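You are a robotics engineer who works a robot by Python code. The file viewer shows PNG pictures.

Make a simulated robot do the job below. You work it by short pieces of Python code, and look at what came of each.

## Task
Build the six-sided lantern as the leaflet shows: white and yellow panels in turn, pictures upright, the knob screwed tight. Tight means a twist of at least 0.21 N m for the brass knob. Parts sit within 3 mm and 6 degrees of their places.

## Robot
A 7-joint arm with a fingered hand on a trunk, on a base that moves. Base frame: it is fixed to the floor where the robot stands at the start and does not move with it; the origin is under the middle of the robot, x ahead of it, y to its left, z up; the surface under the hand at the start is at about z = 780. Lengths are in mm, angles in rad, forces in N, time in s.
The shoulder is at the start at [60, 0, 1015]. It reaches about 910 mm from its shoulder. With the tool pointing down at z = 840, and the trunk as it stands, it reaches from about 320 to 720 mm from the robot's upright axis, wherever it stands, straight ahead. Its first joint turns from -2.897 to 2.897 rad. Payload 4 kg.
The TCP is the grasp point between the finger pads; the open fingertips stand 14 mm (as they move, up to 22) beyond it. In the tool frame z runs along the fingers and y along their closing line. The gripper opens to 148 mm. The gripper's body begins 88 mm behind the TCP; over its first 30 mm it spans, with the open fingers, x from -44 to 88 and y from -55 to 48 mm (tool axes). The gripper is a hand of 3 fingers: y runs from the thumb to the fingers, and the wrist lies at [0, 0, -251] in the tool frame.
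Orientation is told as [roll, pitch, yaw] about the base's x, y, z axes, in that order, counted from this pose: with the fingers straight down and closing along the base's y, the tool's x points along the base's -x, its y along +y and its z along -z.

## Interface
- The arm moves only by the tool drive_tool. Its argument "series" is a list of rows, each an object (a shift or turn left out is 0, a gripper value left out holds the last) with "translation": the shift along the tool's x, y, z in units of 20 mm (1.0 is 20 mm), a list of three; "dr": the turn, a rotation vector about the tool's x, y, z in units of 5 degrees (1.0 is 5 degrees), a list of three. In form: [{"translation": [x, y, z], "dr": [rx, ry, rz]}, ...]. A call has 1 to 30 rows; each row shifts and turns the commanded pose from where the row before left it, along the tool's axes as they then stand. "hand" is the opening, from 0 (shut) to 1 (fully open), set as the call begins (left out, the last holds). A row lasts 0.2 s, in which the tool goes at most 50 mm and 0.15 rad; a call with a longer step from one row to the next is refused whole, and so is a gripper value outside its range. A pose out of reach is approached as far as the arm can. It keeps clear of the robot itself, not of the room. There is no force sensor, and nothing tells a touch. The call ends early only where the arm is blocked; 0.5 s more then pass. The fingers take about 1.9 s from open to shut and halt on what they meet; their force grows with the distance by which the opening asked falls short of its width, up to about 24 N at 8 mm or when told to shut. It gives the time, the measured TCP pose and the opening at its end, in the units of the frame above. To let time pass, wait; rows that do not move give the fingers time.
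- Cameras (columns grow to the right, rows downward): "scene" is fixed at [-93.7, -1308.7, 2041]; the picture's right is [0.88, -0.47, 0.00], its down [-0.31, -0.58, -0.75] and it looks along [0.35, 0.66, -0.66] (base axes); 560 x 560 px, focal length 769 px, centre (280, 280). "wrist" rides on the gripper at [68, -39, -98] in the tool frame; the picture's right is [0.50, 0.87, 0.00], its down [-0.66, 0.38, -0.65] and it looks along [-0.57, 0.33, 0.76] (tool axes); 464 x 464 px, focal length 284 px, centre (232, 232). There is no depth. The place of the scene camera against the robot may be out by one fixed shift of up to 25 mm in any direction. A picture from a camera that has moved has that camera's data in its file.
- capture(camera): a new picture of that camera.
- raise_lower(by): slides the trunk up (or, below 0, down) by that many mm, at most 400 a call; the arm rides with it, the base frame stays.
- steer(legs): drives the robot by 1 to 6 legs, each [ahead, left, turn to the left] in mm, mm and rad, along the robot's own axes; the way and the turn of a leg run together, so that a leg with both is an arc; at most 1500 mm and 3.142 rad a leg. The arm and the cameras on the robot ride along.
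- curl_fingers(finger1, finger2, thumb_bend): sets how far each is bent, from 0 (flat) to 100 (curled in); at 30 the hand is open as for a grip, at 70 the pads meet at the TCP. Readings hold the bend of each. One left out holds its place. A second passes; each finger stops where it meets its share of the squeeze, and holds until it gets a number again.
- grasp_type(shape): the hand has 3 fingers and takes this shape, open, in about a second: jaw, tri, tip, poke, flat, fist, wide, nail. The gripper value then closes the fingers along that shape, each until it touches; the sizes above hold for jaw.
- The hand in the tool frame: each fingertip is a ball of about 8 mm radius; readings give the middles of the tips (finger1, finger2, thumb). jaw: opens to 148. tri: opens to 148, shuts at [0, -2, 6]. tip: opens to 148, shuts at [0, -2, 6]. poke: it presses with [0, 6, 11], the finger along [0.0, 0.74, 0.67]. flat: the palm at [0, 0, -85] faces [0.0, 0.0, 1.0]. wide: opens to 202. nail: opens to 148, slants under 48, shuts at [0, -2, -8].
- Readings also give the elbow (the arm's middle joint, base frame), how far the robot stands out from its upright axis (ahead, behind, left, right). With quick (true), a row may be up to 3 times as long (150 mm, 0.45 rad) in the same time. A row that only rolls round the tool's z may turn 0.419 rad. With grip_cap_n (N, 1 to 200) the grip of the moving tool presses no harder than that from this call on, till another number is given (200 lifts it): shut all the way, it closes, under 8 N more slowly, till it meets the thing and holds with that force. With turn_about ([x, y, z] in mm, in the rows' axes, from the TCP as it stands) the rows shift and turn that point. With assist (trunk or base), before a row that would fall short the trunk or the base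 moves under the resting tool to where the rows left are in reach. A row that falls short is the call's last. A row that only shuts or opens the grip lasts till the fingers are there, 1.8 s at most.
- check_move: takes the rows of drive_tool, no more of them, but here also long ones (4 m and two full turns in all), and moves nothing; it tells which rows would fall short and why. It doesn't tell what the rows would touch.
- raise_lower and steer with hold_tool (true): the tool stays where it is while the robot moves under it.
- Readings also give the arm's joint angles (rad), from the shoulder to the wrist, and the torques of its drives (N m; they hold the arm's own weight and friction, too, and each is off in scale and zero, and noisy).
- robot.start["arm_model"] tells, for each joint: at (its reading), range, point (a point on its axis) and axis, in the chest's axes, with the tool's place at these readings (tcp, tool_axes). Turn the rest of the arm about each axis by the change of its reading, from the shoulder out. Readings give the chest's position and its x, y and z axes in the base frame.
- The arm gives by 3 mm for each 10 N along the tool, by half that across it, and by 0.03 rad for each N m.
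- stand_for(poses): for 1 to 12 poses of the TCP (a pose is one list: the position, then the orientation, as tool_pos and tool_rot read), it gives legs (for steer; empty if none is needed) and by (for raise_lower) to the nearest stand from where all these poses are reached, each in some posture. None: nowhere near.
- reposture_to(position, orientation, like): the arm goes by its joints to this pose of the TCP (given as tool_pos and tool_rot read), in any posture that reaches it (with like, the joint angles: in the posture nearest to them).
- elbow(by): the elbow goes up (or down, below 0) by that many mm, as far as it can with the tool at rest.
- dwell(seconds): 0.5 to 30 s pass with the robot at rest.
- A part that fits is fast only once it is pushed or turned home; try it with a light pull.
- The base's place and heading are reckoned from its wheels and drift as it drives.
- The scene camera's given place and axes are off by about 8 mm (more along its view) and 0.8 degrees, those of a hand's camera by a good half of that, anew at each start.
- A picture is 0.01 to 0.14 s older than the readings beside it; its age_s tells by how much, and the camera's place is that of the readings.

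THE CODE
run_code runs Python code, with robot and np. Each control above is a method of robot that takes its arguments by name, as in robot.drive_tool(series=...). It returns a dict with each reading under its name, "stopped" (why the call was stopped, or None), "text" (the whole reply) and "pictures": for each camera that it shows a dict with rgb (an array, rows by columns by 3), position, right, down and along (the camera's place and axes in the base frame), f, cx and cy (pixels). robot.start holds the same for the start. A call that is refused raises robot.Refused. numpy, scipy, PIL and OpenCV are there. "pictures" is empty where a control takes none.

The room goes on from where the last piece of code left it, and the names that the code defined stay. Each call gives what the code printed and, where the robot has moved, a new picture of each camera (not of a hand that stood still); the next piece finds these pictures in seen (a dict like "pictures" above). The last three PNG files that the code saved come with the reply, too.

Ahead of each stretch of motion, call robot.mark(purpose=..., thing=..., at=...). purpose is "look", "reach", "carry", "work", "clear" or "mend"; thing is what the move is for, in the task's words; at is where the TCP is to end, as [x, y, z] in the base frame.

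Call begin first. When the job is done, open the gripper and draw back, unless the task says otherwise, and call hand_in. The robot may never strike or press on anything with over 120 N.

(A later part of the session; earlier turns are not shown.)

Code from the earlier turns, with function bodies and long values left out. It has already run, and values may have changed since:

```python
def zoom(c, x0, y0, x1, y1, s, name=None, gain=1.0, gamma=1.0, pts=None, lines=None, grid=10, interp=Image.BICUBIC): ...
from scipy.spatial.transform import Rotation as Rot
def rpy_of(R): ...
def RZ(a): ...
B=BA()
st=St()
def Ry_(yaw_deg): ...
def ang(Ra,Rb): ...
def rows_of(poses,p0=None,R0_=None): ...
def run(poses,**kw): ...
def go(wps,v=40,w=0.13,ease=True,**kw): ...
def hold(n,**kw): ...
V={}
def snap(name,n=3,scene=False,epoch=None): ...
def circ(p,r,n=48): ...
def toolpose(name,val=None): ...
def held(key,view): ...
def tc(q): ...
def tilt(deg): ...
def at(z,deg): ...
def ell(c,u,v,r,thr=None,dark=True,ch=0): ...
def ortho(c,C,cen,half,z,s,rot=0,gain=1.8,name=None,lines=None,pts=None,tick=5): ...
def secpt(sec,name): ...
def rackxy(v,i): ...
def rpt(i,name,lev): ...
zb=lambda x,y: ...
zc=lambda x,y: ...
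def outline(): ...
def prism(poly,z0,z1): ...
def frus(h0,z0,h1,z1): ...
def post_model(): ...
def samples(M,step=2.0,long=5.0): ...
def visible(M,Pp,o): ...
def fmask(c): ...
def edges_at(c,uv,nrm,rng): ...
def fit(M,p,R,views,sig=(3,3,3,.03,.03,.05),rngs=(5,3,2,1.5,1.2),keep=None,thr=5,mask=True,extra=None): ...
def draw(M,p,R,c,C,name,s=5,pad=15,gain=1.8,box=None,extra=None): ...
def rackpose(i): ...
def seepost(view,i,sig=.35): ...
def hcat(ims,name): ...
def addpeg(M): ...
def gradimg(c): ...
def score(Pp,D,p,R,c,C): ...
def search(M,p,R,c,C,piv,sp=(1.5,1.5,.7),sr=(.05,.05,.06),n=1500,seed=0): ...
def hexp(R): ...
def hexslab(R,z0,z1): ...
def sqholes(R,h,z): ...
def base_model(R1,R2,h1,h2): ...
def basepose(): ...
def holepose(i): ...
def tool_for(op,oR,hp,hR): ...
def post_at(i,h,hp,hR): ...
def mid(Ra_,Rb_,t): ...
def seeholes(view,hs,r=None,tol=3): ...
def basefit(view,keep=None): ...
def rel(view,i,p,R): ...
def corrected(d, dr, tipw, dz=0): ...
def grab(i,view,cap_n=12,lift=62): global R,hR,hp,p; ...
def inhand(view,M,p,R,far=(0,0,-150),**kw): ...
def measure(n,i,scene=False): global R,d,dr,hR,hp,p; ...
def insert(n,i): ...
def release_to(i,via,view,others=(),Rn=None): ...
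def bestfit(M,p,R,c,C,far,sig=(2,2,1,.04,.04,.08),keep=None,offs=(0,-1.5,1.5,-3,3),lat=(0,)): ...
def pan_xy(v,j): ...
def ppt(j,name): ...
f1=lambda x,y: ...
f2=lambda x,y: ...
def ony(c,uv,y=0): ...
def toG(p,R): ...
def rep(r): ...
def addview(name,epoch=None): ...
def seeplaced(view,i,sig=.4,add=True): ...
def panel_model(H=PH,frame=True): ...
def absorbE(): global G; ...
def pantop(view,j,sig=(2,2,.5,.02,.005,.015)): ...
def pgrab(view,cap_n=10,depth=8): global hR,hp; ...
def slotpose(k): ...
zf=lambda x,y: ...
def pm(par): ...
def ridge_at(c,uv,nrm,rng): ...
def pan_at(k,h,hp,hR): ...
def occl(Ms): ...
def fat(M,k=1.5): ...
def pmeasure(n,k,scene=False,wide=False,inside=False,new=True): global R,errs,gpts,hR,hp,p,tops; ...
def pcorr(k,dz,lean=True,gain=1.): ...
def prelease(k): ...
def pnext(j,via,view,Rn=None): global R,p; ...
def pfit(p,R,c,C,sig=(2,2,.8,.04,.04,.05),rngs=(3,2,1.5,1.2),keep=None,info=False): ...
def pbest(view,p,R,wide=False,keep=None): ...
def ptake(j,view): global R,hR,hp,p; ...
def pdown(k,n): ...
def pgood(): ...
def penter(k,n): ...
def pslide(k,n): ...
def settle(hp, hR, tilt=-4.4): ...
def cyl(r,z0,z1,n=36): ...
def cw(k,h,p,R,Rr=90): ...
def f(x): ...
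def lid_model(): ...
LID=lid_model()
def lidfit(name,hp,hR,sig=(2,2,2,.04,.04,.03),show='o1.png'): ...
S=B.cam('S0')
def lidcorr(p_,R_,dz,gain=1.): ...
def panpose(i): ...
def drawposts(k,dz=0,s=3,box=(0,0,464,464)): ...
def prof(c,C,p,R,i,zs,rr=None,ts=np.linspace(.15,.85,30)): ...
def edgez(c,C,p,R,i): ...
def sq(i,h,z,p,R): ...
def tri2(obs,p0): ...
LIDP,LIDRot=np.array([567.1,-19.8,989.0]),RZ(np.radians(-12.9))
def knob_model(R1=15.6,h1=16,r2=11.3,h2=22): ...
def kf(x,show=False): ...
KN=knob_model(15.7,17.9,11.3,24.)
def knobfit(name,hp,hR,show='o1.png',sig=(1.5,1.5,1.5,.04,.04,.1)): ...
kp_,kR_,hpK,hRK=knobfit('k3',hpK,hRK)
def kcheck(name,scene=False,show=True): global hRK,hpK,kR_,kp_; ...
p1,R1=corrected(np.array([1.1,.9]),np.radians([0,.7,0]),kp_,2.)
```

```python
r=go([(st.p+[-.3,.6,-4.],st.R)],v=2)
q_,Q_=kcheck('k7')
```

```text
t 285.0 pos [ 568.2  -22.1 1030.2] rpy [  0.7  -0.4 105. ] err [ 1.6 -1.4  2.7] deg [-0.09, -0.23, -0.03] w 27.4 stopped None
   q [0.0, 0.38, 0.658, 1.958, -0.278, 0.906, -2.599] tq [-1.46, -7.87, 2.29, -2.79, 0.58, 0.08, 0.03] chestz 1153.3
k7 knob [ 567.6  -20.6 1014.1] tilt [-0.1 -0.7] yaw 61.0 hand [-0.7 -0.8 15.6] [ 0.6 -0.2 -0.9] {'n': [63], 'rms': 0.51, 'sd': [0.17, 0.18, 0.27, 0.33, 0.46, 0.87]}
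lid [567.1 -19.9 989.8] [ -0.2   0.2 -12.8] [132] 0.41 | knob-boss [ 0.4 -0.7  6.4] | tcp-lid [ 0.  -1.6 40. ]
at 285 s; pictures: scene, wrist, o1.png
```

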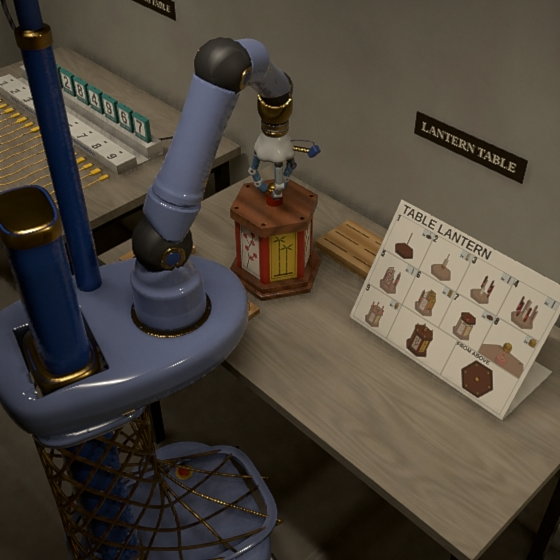

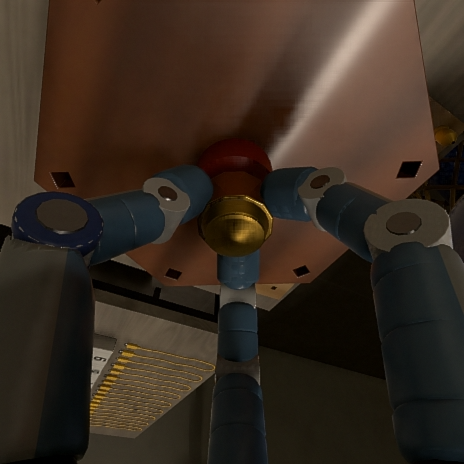

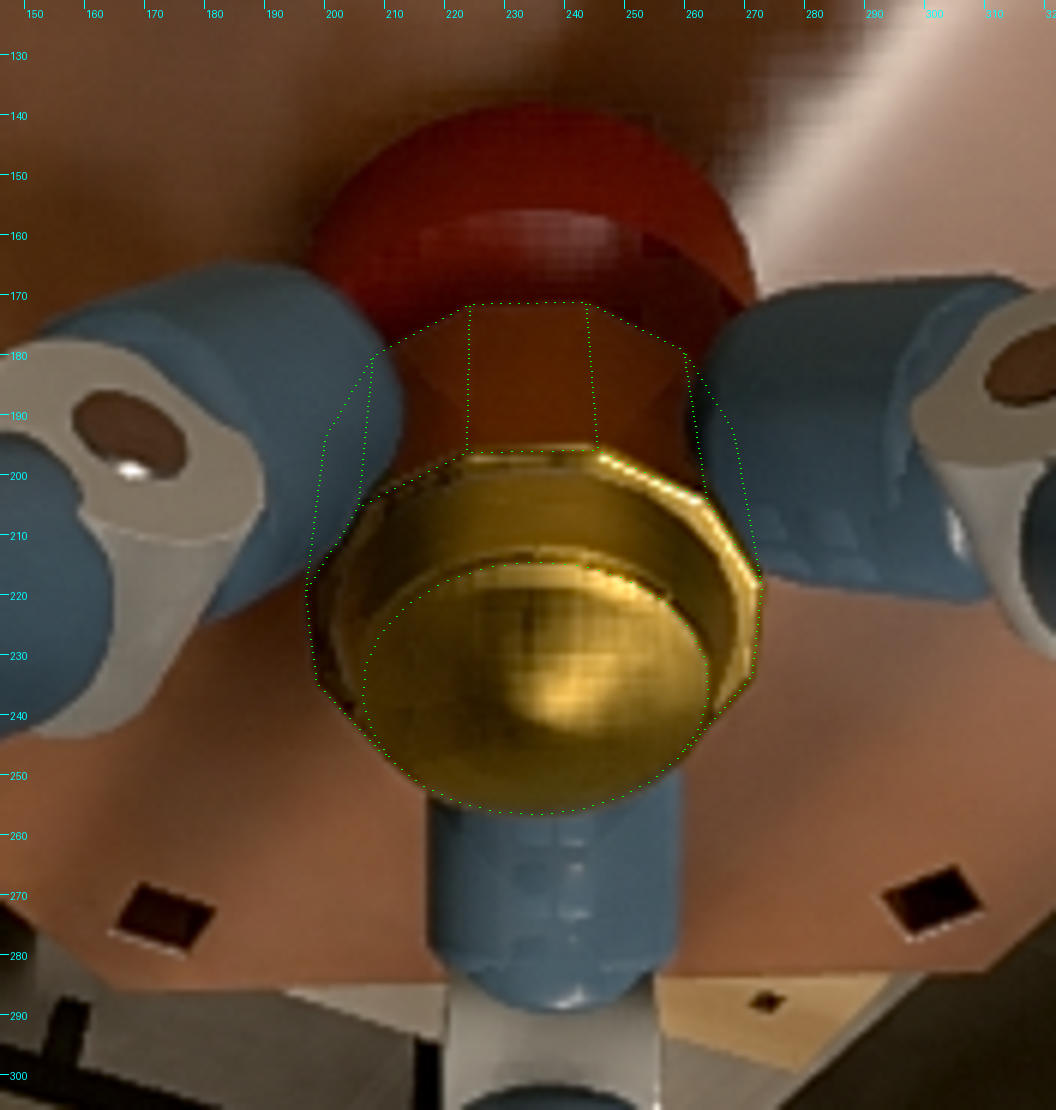

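```python
robot.mark(purpose='work',thing='brass knob',at=[567.,-20.,1023.])
AX=np.array([567.2,-20.3])
def screw(deg,dz,step=8.2,hp=None,**kw):
    hp=hpK if hp is None else hp
    n=int(np.ceil(abs(deg)/step));k0_=st.p+st.R@hp;poses=[]
    for i in range(1,n+1):
        R=RZ(np.radians(deg*i/n))@st.R;f=min(i/3,1)
        kpos=np.r_[k0_[:2]*(1-f)+AX*f,k0_[2]+dz*i/n];poses.append((kpos-R@hp,R))
    return run(poses,**kw)
print(st.p+st.R@hpK)
r=screw(-170,-.6)
print(r['fingertips'])
q_,Q_=kcheck('k8')
```

```text
[ 567.   -19.7 1011.8]
t 289.7 pos [ 566.   -17.9 1029.2] rpy [  0.9  -0.3 -64.9] err [-1.3  1.4  2.3] deg [0.17, 0.11, 0.09] w 27.1 stopped None
   q [-0.478, 0.304, 0.103, 1.979, -0.052, 0.846, 0.176] tq [0.85, -9.48, -1.16, -4.94, -0.6, -0.53, 0.11] chestz 1152.5
[[15.7, 10.2, 5.0], [-17.9, 12.9, 5.1], [-0.1, -20.3, 5.4]]
k8 knob [ 565.6  -18.3 1013.8] tilt [ 1.1 -0.8] yaw -106.6 hand [-0.2 -0.2 15.7] [-1.6  0.4 -2.2] {'n': [64], 'rms': 0.54, 'sd': [0.24, 0.25, 0.38, 0.49, 0.43, 0.71]}
lid [566.2 -19.4 990.2] [  0.    0.  -13.1] [130] 0.42 | knob-boss [-0.6  1.1  5.6] | tcp-lid [-0.7  1.4 39.3]
at 290 s; pictures: scene, wrist, o1.png
```

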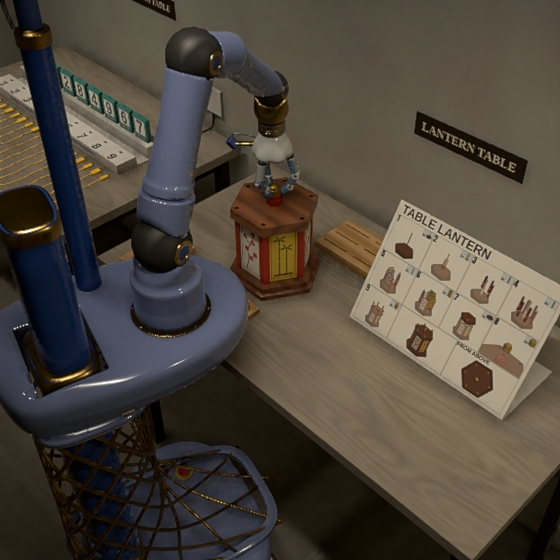

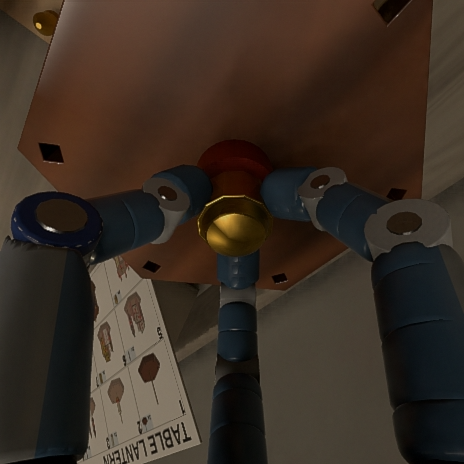

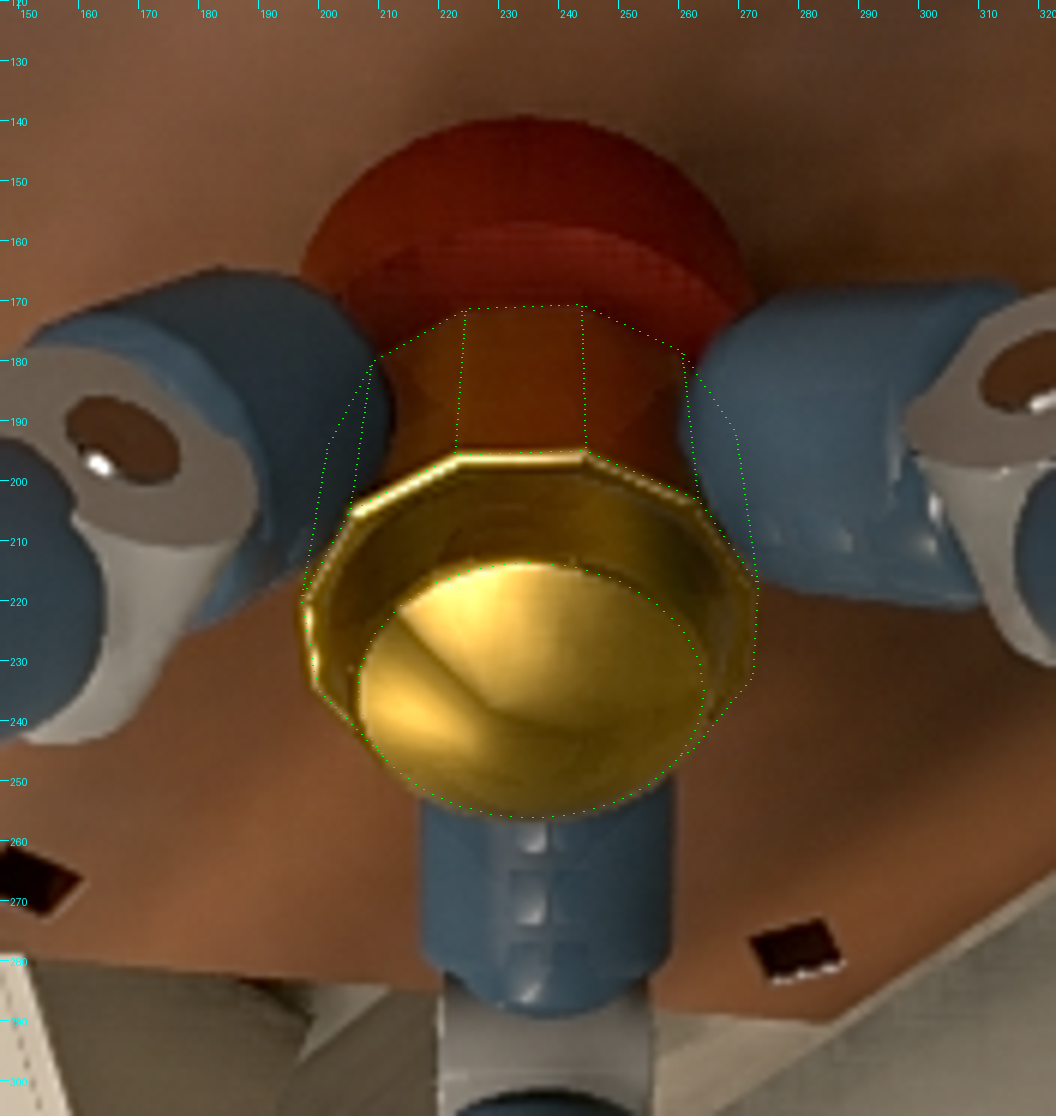

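```python
e=np.array([-1.4,1.4,0]);hpS=np.array([-0.7,-0.8,15.6])-st.R.T@e*.9;print(hpS)
print(r['text'].split('joints allow')[1][:60])
r=screw(-160,-.6,hp=hpS)
print(r['text'].split('joints allow')[1][:60])
q_,Q_=kcheck('k9')
```

```text
[-2.4 -0.2 15.6]
 a turn about the tool's z of: [3.84, -4.014]
trunk travel l
t 294.2 pos [ 569.4  -21.2 1029.9] rpy [  0.7  -0.9 134.9] err [0.4 0.9 3.6] deg [0.32, 0.12, -0.07] w 27.5 stopped None
   q [-0.909, 0.347, -0.431, 1.951, 0.195, 0.897, 2.738] tq [0.66, -9.83, -2.19, -4.6, -0.67, -0.02, 0.12] chestz 1152.5
 a turn about the tool's z of: [1.047, -6.283]
trunk travel 
k9 knob [ 568.1  -19.6 1013.3] tilt [-0.1 -0.7] yaw 89.2 hand [-1.4 -0.8 15.7] [1.6 0.3 4. ] {'n': [64], 'rms': 0.61, 'sd': [0.24, 0.16, 0.27, 0.41, 0.39, 0.68]}
lid [567.3 -19.5 990.2] [ -0.1   0.  -13.2] [94] 0.4 | knob-boss [ 0.9 -0.1  5. ] | tcp-lid [ 1.6 -1.7 38.7]
at 294 s; pictures: scene, wrist, o1.png
```

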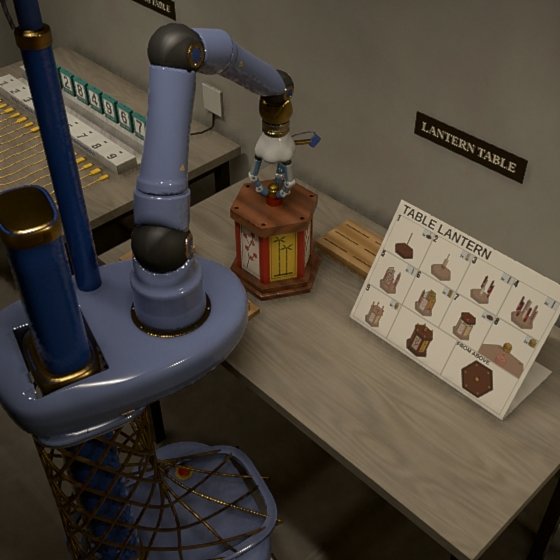

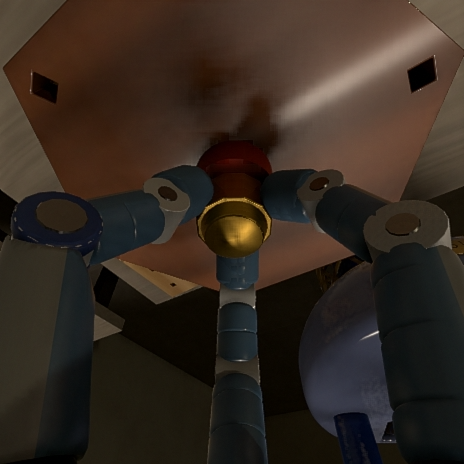

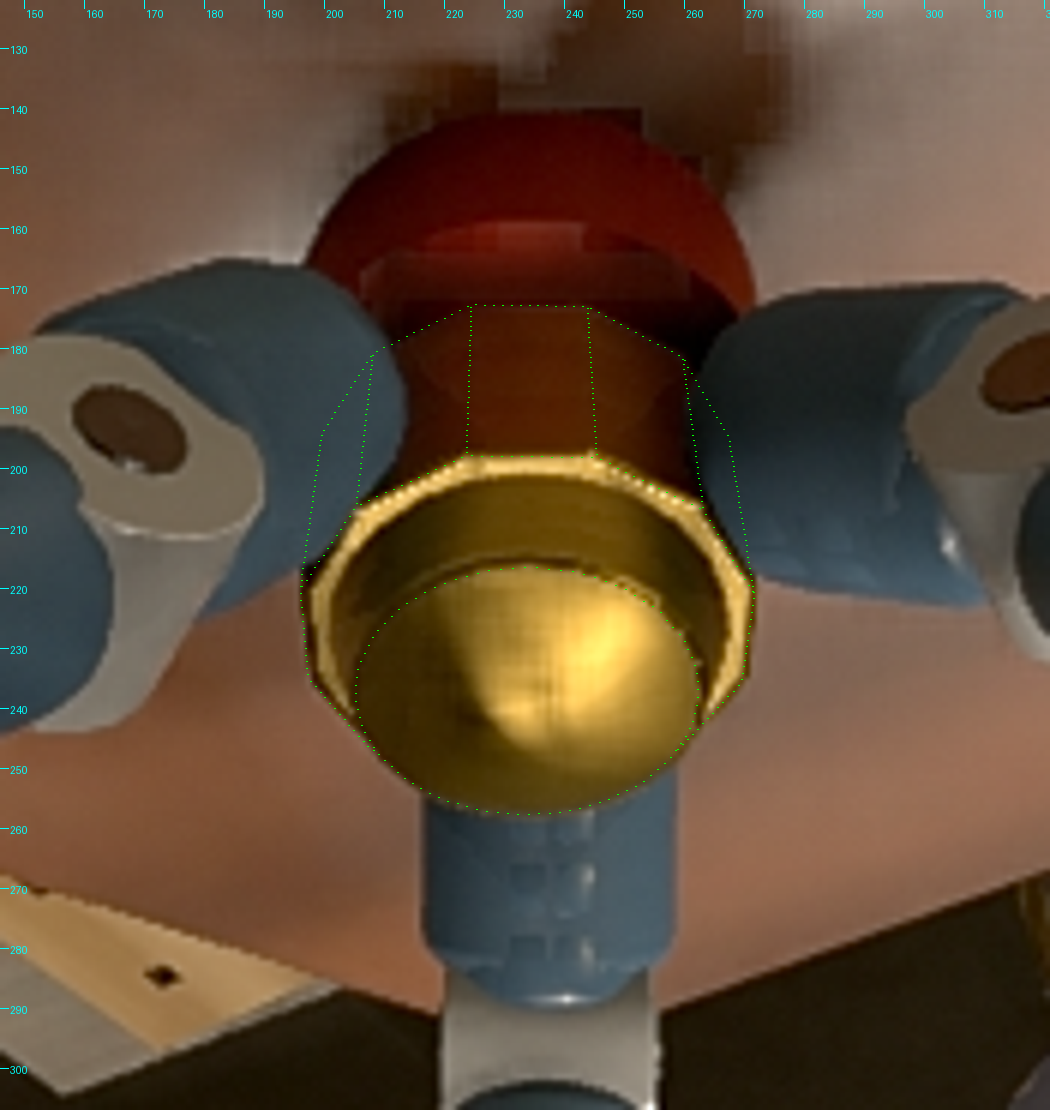

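```python
def roll(deg,step=23.9,pre=(),**kw):
    # pure rolls about the tool's z (deg>0: anticlockwise seen from above), after optional leading poses
    pre=list(pre);rows=rows_of(pre) if pre else []
    p,R=pre[-1] if pre else (st.p,st.R)
    n=int(np.ceil(abs(deg)/step));rows+= [{'translation':[0,0,0],'dr':[0,0,float(-deg/n/5)]}]*n
    r=robot.drive_tool(series=rows,**kw);st.p,st.R=p,R@Rot.from_rotvec([0,0,np.radians(-deg)]).as_matrix();rep(r)
    if r['stopped']: print(r['text'])
    return r
yawH=135.
pU=np.array([567.1,-20.0,1029.3]);RU=Ry_(yawH)
pre=[(st.p+[0,0,2.],st.R),(st.p+[0,0,3.],st.R),((st.p+[0,0,3.]+pU)/2,mid(st.R,RU,.5)),(pU,RU)]
r=roll(360,step=22.6,pre=pre,hand=.30)
print(r['text'].split('joints allow')[1][:45])
hpK=np.array([0,0,16.]);hRK=Ry_(135).T@RZ(np.radians(89.5))
q_,Q_=kcheck('k10')
```

```text
t 298.8 pos [ 566.9  -20.  1030.5] rpy [ -0.1  -0.1 135.2] err [-0.2  0.   1.2] deg [0.16, 0.0, 0.22] w 45.6 stopped None
   q [0.15, 0.426, 0.857, 1.963, -0.398, 0.93, -3.016] tq [-0.69, -9.45, 1.95, -5.55, 0.05, 0.0, 0.12] chestz 1151.1
 a turn about the tool's z of: [6.283, -0.524
k10 knob [ 567.5  -19.6 1013.2] tilt [-0.5 -0.4] yaw 90.8 hand [ 0.  -0.4 17.5] [-0.2  0.7 -1.1] {'n': [95], 'rms': 0.65, 'sd': [0.16, 0.08, 0.22, 0.25, 0.31, 0.55]}
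lid [566.8 -19.4 989.7] [  0.1  -0.1 -13.1] [113] 0.45 | knob-boss [ 0.8 -0.2  5.5] | tcp-lid [ 0.4 -0.5 41. ]
at 299 s; pictures: scene, wrist, o1.png
```

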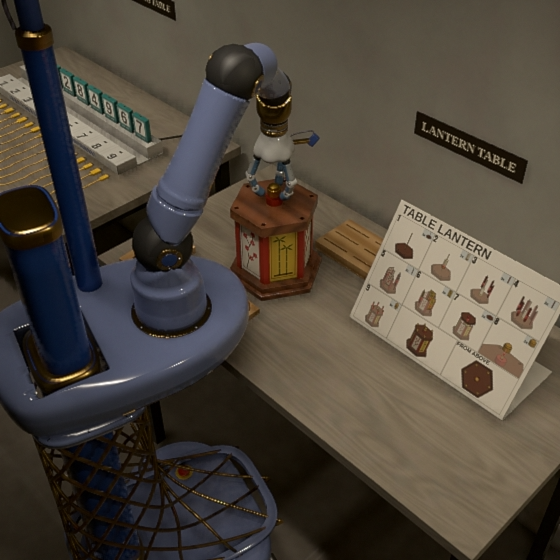

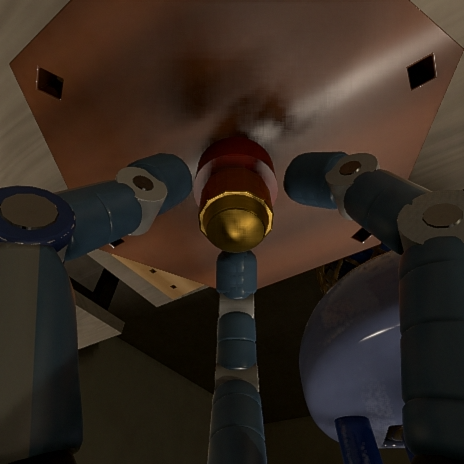

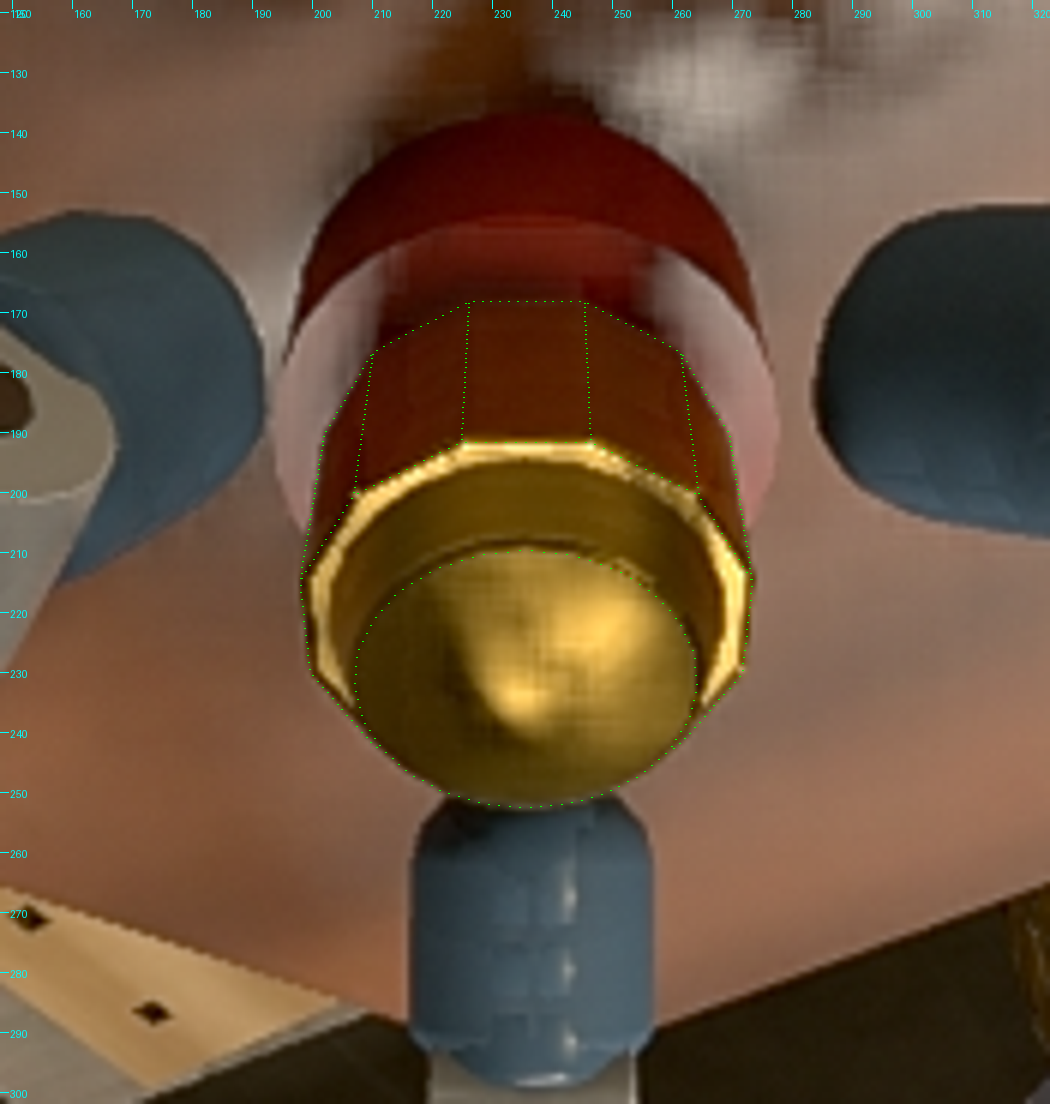

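```python
r=run([(st.p+[0,0,-2.],st.R)]*3,hand=0.,grip_cap_n=16)
r=roll(-360,step=18,pre=[(st.p+[0,0,-1.5],st.R)])
print(r['fingertips'])
hpK=np.array([0,-.4,16.])
q_,Q_=kcheck('k11',scene=True)
hcat([zoom(V[k],255,170,295,215,14,None,1.6,gamma=.8) for k in('sk3','sk11')],'o2.png')
```

```text
t 299.8 pos [ 567.3  -20.3 1030.1] rpy [  0.1  -0.2 134.9] err [ 0.2 -0.3  2.8] deg [0.08, 0.16, -0.13] w 26.7 stopped None
   q [0.173, 0.445, 0.89, 1.967, -0.426, 0.929, -2.986] tq [0.04, -10.14, 2.44, -5.2, 0.03, 0.16, 0.05] chestz 1152.9
t 304.6 pos [ 566.9  -21.8 1026. ] rpy [ -0.4  -0.1 134.9] err [-0.2 -1.8  0.2] deg [0.36, -0.2, -0.13] w 28.8 stopped None
   q [-0.803, 0.321, -0.291, 1.976, 0.126, 0.855, 2.808] tq [-0.41, -10.92, -0.17, -6.22, 0.08, -0.25, 0.08] chestz 1152.8
[[15.3, 10.4, 5.6], [-19.4, 10.6, 5.3], [0.6, -20.8, 4.7]]
k11 knob [ 565.1  -21.2 1009.1] tilt [-0.6 -0.5] yaw 91.3 hand [-1.5  0.2 17. ] [-0.2  0.2 -0.9] {'n': [61], 'rms': 0.69, 'sd': [0.34, 0.19, 0.32, 0.47, 0.51, 0.75]}
lid [566.  -21.  989.5] [ -0.1  -0.  -13.1] [98] 0.47 | knob-boss [-0.9 -0.1  1.6] | tcp-lid [ 0.2 -1.2 36.6]
at 305 s; pictures: scene, wrist, o1.png, o2.png
```

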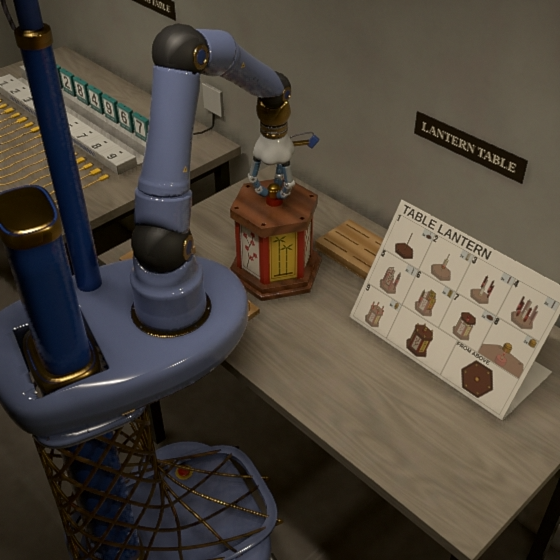

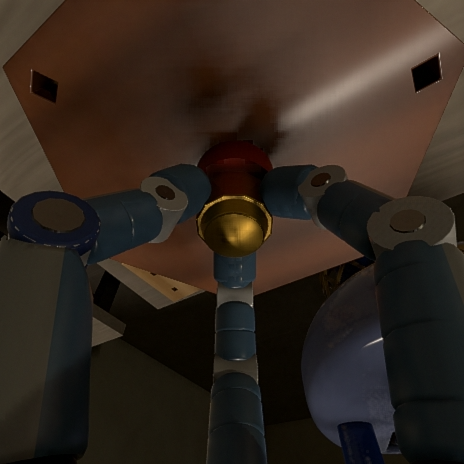

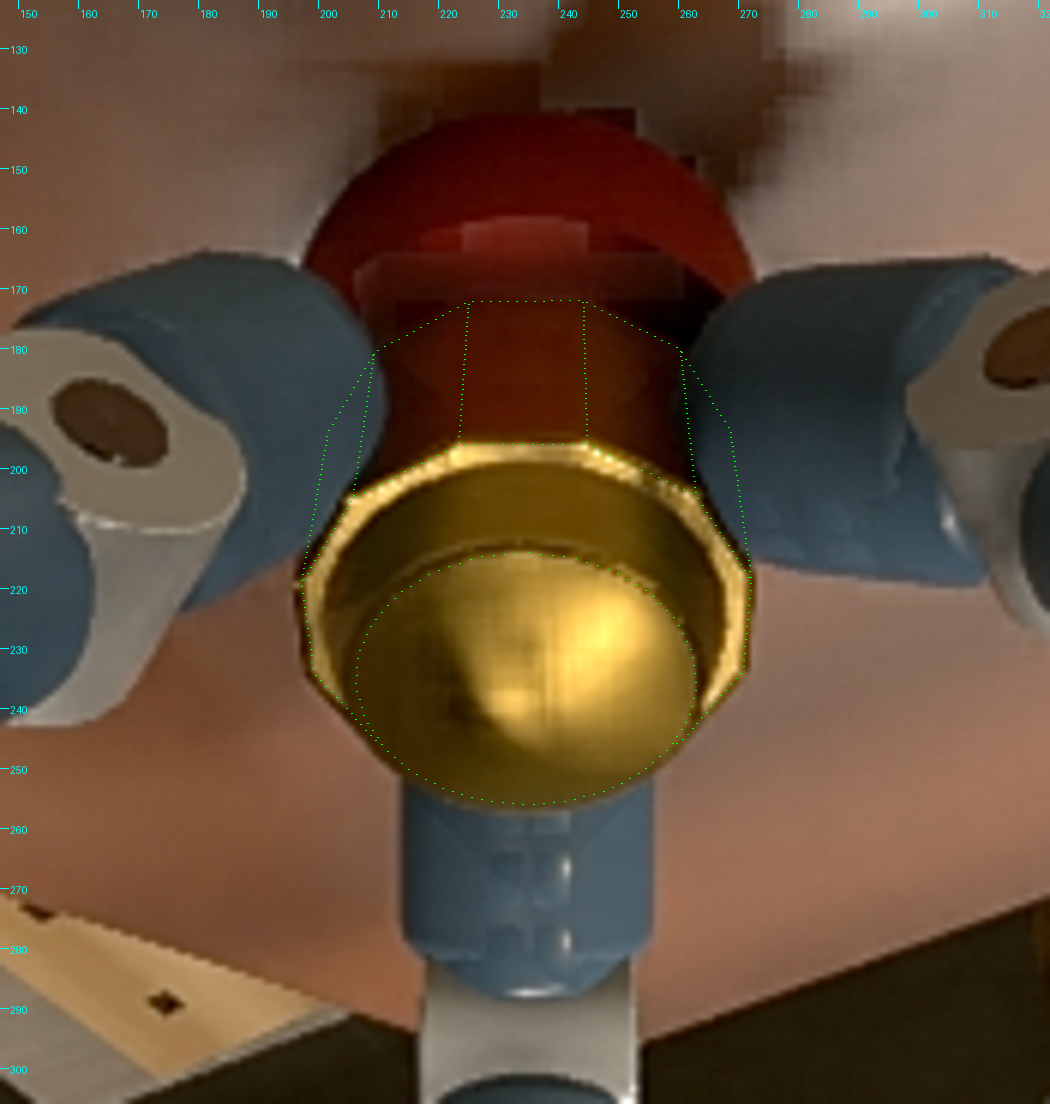

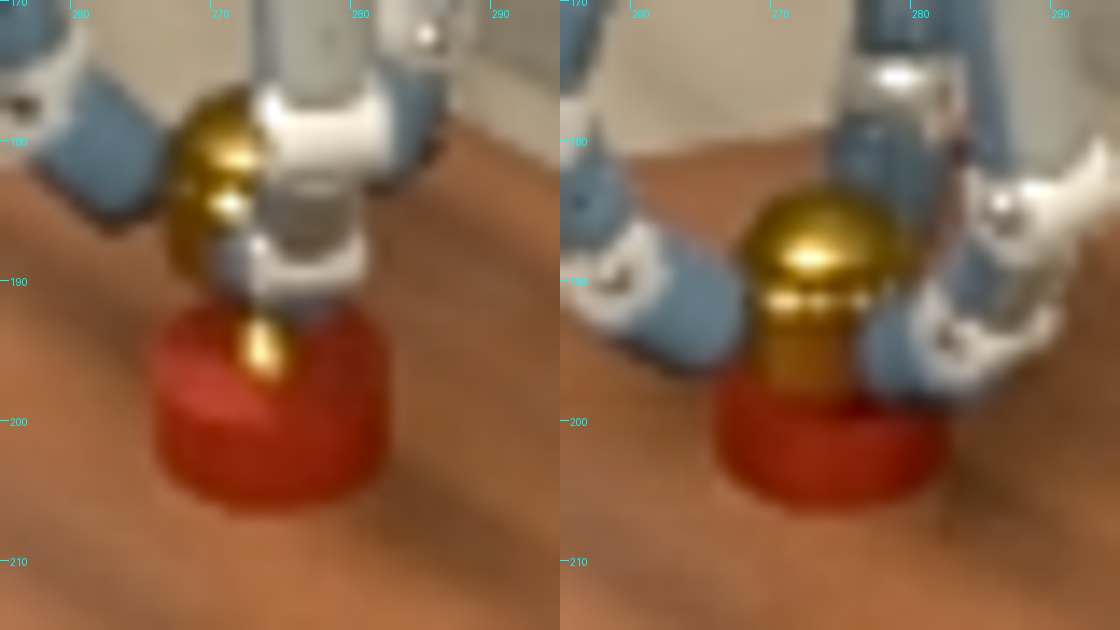

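```python
def gapfit(name,yaw,g0,rod=None):
    c=V[name];C=B.cam(name)
    q,Q,inf=fit(LID,LIDP,LIDRot,[(c,C)],sig=(2,2,2,.01,.01,.02),keep=lambda P,W:(P[:,2]>-1)&(np.hypot(P[:,0],P[:,1])>15))
    p,R,inf=fit(KN,q+[0,0,18+g0],RZ(np.radians(yaw)),[(c,C)],sig=(.15,.15,3,.002,.002,.1),rngs=(4,3,2,1.5),keep=lambda P,W:P[:,2]>17)
    print(name,(p-q-[0,0,18]).round(2),np.degrees(np.arctan2(R[1,0],R[0,0])).round(1),inf['n'],inf['rms']);return p,R,q,Q
for name,yaw,g0 in (('k5',60.6,11),('k6',60.2,7),('k7',61,6),('k8',-106.6,5),('k9',89.2,5),('k10',90.8,5),('k11',91.3,3)):
    p,R,q,Q=gapfit(name,yaw,g0)
draw(KN,p,R,V['sk11'],S,'o1.png',s=20,pad=8,gain=1.5)
print([robot.capture(camera='wrist')['joint torques'][6] for i in range(8)])
```

```text
k5 [-0.1 -0.3 10.6] 60.3 [45] 0.76
k6 [-0.  -0.2  5.7] 61.2 [45] 0.67
k7 [-0.1 -0.2  5.8] 61.8 [45] 0.63
k8 [-0.1 -0.   3.9] -107.9 [44] 0.6
k9 [0.1 0.1 4.4] 91.8 [47] 0.58
k10 [0.  0.1 4.7] 92.7 [55] 0.7
k11 [0.  0.1 3.3] 92.9 [47] 0.68
Traceback (most recent call last):
  File "code141", line 10, in <module>
    print([robot.capture(camera='wrist')['joint torques'][6] for i in range(8)])
           ~~~~~~~~~~~~~~~~~~~~~~~~~~~~~^^^^^^^^^^^^^^^^^
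KeyError: 'joint torques'
at 305 s; pictures: o1.png
```

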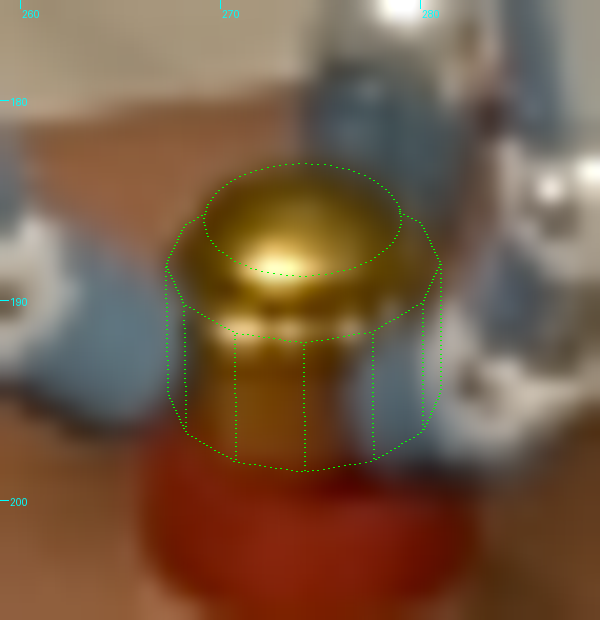

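```python
def regrip(back=360,dz=0.):
    r=roll(back,step=22.6,pre=[(st.p+[0,0,dz],st.R)]*3,hand=.28)
    return r
r=regrip(360,0.)
snap('k12',3,scene=True);addview('k12');p,R,q,Q=gapfit('k12',92.9,3);tp,tR=toolpose('k12');print('tcp-knob',tp-p,q)
d=np.clip((p-tp)[:2],-1.5,1.5)*.6
r=run([(st.p+np.r_[d,0],st.R)]*3,hand=0.,grip_cap_n=16)
r=roll(-180,step=18,pre=[(st.p+[0,0,-.7],st.R)])
if abs(r['joint torques'][6]-.085)<.1:
    r=roll(-180,step=18,pre=[(st.p+[0,0,-.6],st.R)])
print(r['fingertips'])
snap('k13',3,scene=True);addview('k13');yw=np.degrees(rpy_of(st.R)[2])-42;p,R,q,Q=gapfit('k13',yw,2);tp,tR=toolpose('k13');print('tcp-knob',tp-p,q,np.degrees(Rot.from_matrix(Q).as_rotvec()))
draw(KN,p,R,V['k13'],B.cam('k13'),'o1.png',s=6,pad=50,gain=1.4)
hcat([zoom(V[k],255,170,295,215,12,None,1.6,gamma=.8) for k in('sk11','sk12','sk13')],'o2.png')
```

```text
t 309.7 pos [ 567.4  -21.3 1027.1] rpy [ -0.1   0.2 134.9] err [ 0.3 -1.3  1.3] deg [-0.08, -0.16, -0.07] w 41.1 stopped None
   q [0.225, 0.473, 0.965, 1.974, -0.485, 0.941, -2.937] tq [-0.63, -10.22, 2.45, -4.95, 0.03, -0.03, 0.12] chestz 1151.9
k12 [-0.1  0.2  3.3] 91.0 [53] 0.74
tcp-knob [-0.4 -1.  16.1] [567.7 -20.2 989.7]
t 311.0 pos [ 567.   -19.9 1027.8] rpy [ -0.2   0.1 134.5] err [-0.3 -0.5  2. ] deg [0.04, -0.2, -0.47] w 25.2 stopped None
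   q [0.239, 0.49, 0.99, 1.972, -0.508, 0.948, -2.911] tq [-0.5, -10.29, 3.29, -5.02, 0.09, 0.08, 0.08] chestz 1152.3
t 313.7 pos [ 567.2  -19.6 1026.6] rpy [  0.1   0.3 -45.6] err [-0.1 -0.2  1.5] deg [0.28, 0.12, -0.61] w 24.7 stopped None
   q [-0.262, 0.33, 0.349, 1.974, -0.141, 0.859, -0.084] tq [0.29, -11.67, 0.44, -6.82, -0.15, -0.82, 0.14] chestz 1152.0
t 316.3 pos [ 567.6  -20.3 1025.9] rpy [ -0.2   0.1 134.9] err [ 0.3 -0.9  1.4] deg [0.08, -0.24, -0.13] w 24.6 stopped None
   q [-0.756, 0.321, -0.234, 1.974, 0.099, 0.853, 2.831] tq [-0.27, -11.14, -0.19, -6.36, 0.11, -0.19, 0.1] chestz 1152.0
[[15.9, 9.3, 4.7], [-19.6, 10.6, 5.7], [-0.2, -20.6, 5.2]]
k13 [0.  0.1 2. ] 92.9 [47] 0.67
tcp-knob [ 0.9 -0.9 15.2] [566.3 -19.9 990.5] [ -0.1  -0.  -13.1]
at 316 s; pictures: scene, wrist, o1.png, o2.png
```

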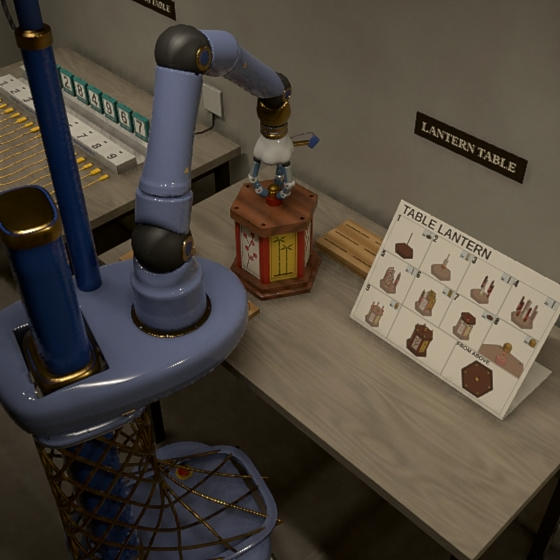

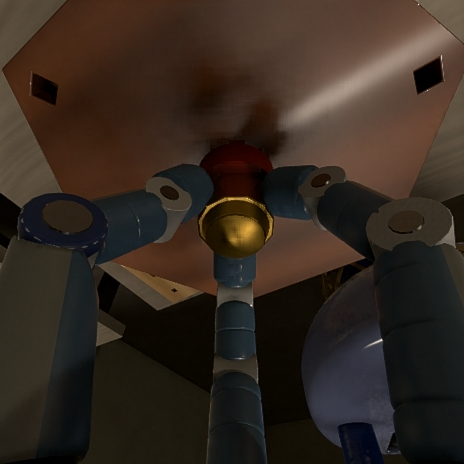

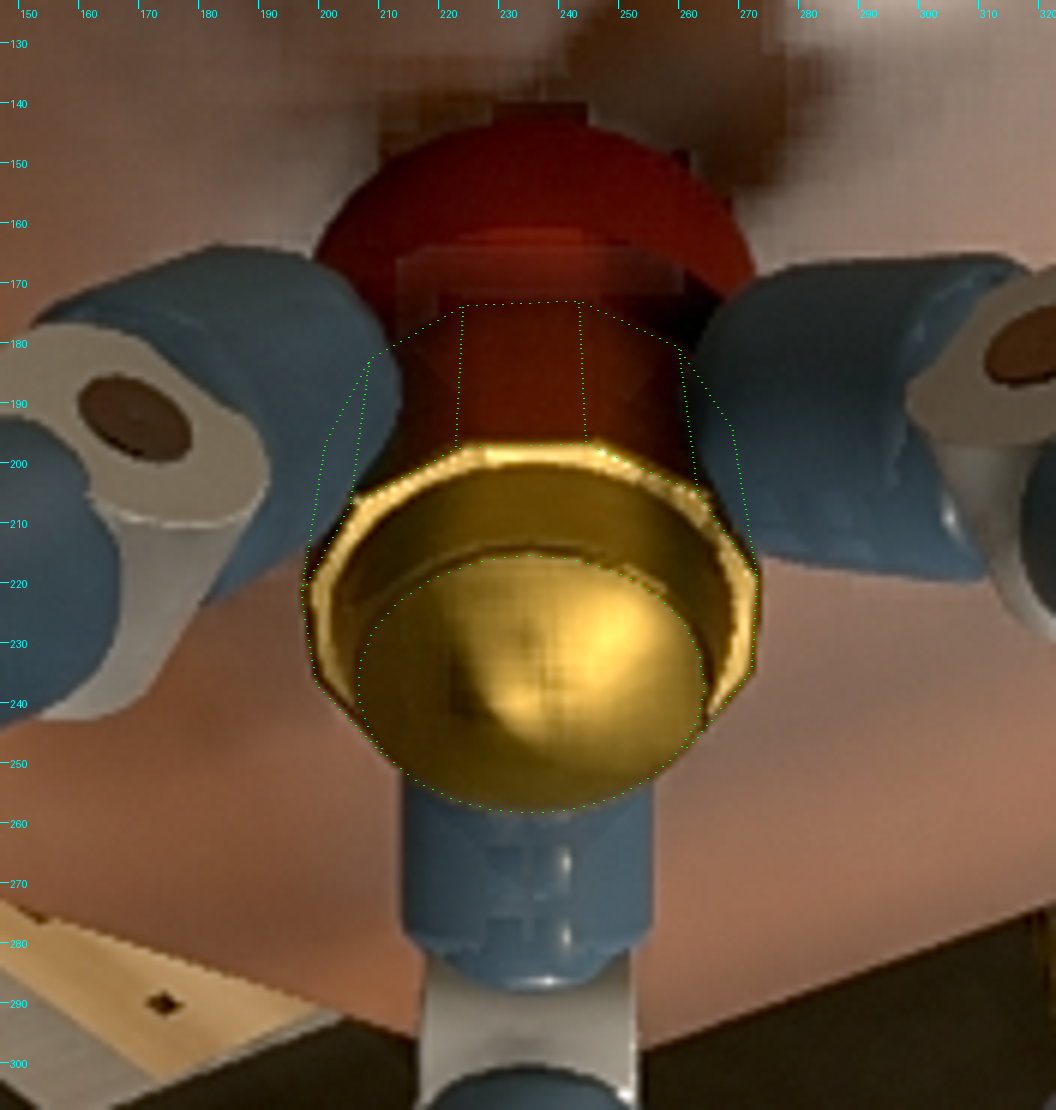

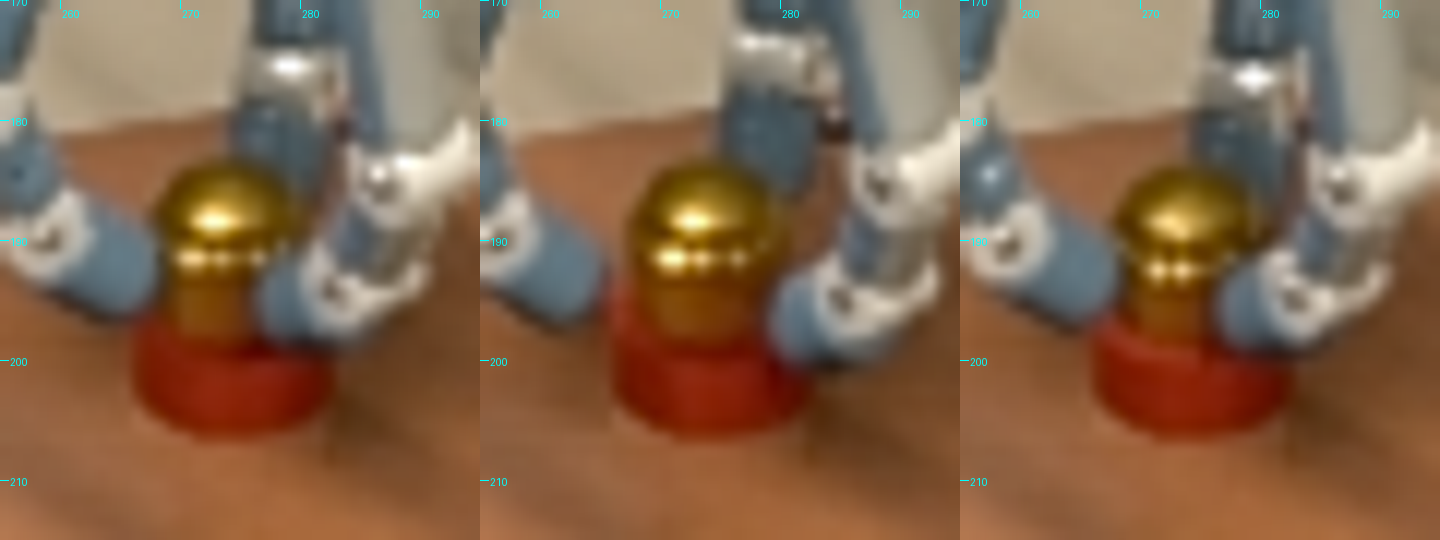

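```python
r=regrip(360,0.4)
snap('k14',3,scene=True);addview('k14');p,R,q,Q=gapfit('k14',92.9,2);tp,tR=toolpose('k14');print('tcp-knob',tp-p,q)
d=np.clip((p-tp)[:2],-1.5,1.5)*.5
r=run([(st.p+np.r_[d,0],st.R)]*3,hand=0.,grip_cap_n=16)
turned=0
for i in range(4):
    r=roll(-90,step=18,pre=[(st.p+[0,0,-.6],st.R)] if i in(0,2) else []);turned+=90
    if abs(r['joint torques'][6]-.09)>.1 or r['stopped']: break
print(turned,r['fingertips'])
snap('k15',3,scene=True);addview('k15');yw=np.degrees(rpy_of(st.R)[2])-42;p,R,q,Q=gapfit('k15',yw,1);tp,tR=toolpose('k15');print('tcp-knob',tp-p,q,np.degrees(Rot.from_matrix(Q).as_rotvec()))
draw(KN,p,R,V['k15'],B.cam('k15'),'o1.png',s=6,pad=50,gain=1.4)
hcat([zoom(V[k],255,170,295,215,12,None,1.6,gamma=.8) for k in('sk13','sk14','sk15')],'o2.png')
```

```text
t 321.3 pos [ 568.3  -18.9 1026.1] rpy [ -0.2  -0.2 135. ] err [1.  0.5 1.2] deg [0.28, -0.04, 0.04] w 41.0 stopped None
   q [0.283, 0.527, 1.051, 1.97, -0.555, 0.965, -2.882] tq [-0.43, -10.02, 3.35, -4.8, -0.03, -0.03, 0.13] chestz 1152.3
k14 [0.  0.1 2.3] 91.8 [51] 0.72
tcp-knob [ 0.9 -0.2 15.7] [567.2 -19.5 989.5]
t 322.9 pos [ 567.1  -21.2 1025.2] rpy [ -0.3  -0.3 134.5] err [ 0.2 -1.9  0.3] deg [0.49, -0.0, -0.47] w 26.1 stopped None
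   q [0.283, 0.525, 1.049, 1.974, -0.553, 0.96, -2.875] tq [-0.48, -10.04, 3.31, -4.34, 0.17, 0.48, 0.08] chestz 1152.2
t 324.5 pos [ 567.   -21.7 1025. ] rpy [ 0.  -0.2 44.7] err [ 0.1 -2.4  0.7] deg [0.12, -0.12, -0.31] w 26.1 stopped None
   q [0.01, 0.386, 0.682, 1.974, -0.314, 0.881, -1.508] tq [-1.83, -11.45, 3.06, -6.78, 0.59, -0.46, 0.05] chestz 1152.2
t 325.8 pos [ 566.1  -19.1 1024.9] rpy [  0.1   0.2 -45.5] err [-0.8  0.2  0.6] deg [0.24, 0.08, -0.49] w 26.6 stopped None
   q [-0.255, 0.333, 0.356, 1.974, -0.148, 0.859, -0.084] tq [-0.61, -12.25, 0.89, -8.02, 0.06, -0.84, 0.07] chestz 1152.2
t 327.4 pos [ 567.7  -18.1 1024.3] rpy [  -0.3    0.2 -135.5] err [0.8 1.2 0.6] deg [0.37, 0.12, -0.51] w 26.6 stopped None
   q [-0.504, 0.319, 0.061, 1.972, -0.017, 0.852, 1.372] tq [-0.6, -12.04, 0.11, -6.7, -0.01, -0.22, 0.11] chestz 1152.2
t 328.8 pos [ 567.7  -20.9 1024.7] rpy [ -0.2  -0.1 134.8] err [ 0.8 -1.6  1. ] deg [0.2, -0.04, -0.24] w 26.6 stopped None
   q [-0.752, 0.323, -0.229, 1.976, 0.099, 0.848, 2.833] tq [-0.67, -12.63, -0.73, -6.53, 0.04, -0.32, 0.11] chestz 1152.2
360 [[15.8, 10.3, 5.1], [-19.4, 11.1, 5.1], [-0.3, -20.2, 6.5]]
k15 [-0.   0.1  0.7] 94.0 [49] 0.67
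tcp-knob [ 0.5 -0.2 15.3] [566.6 -20.  990.4] [ -0.2  -0.1 -13.2]
at 329 s; pictures: scene, wrist, o1.png, o2.png
```

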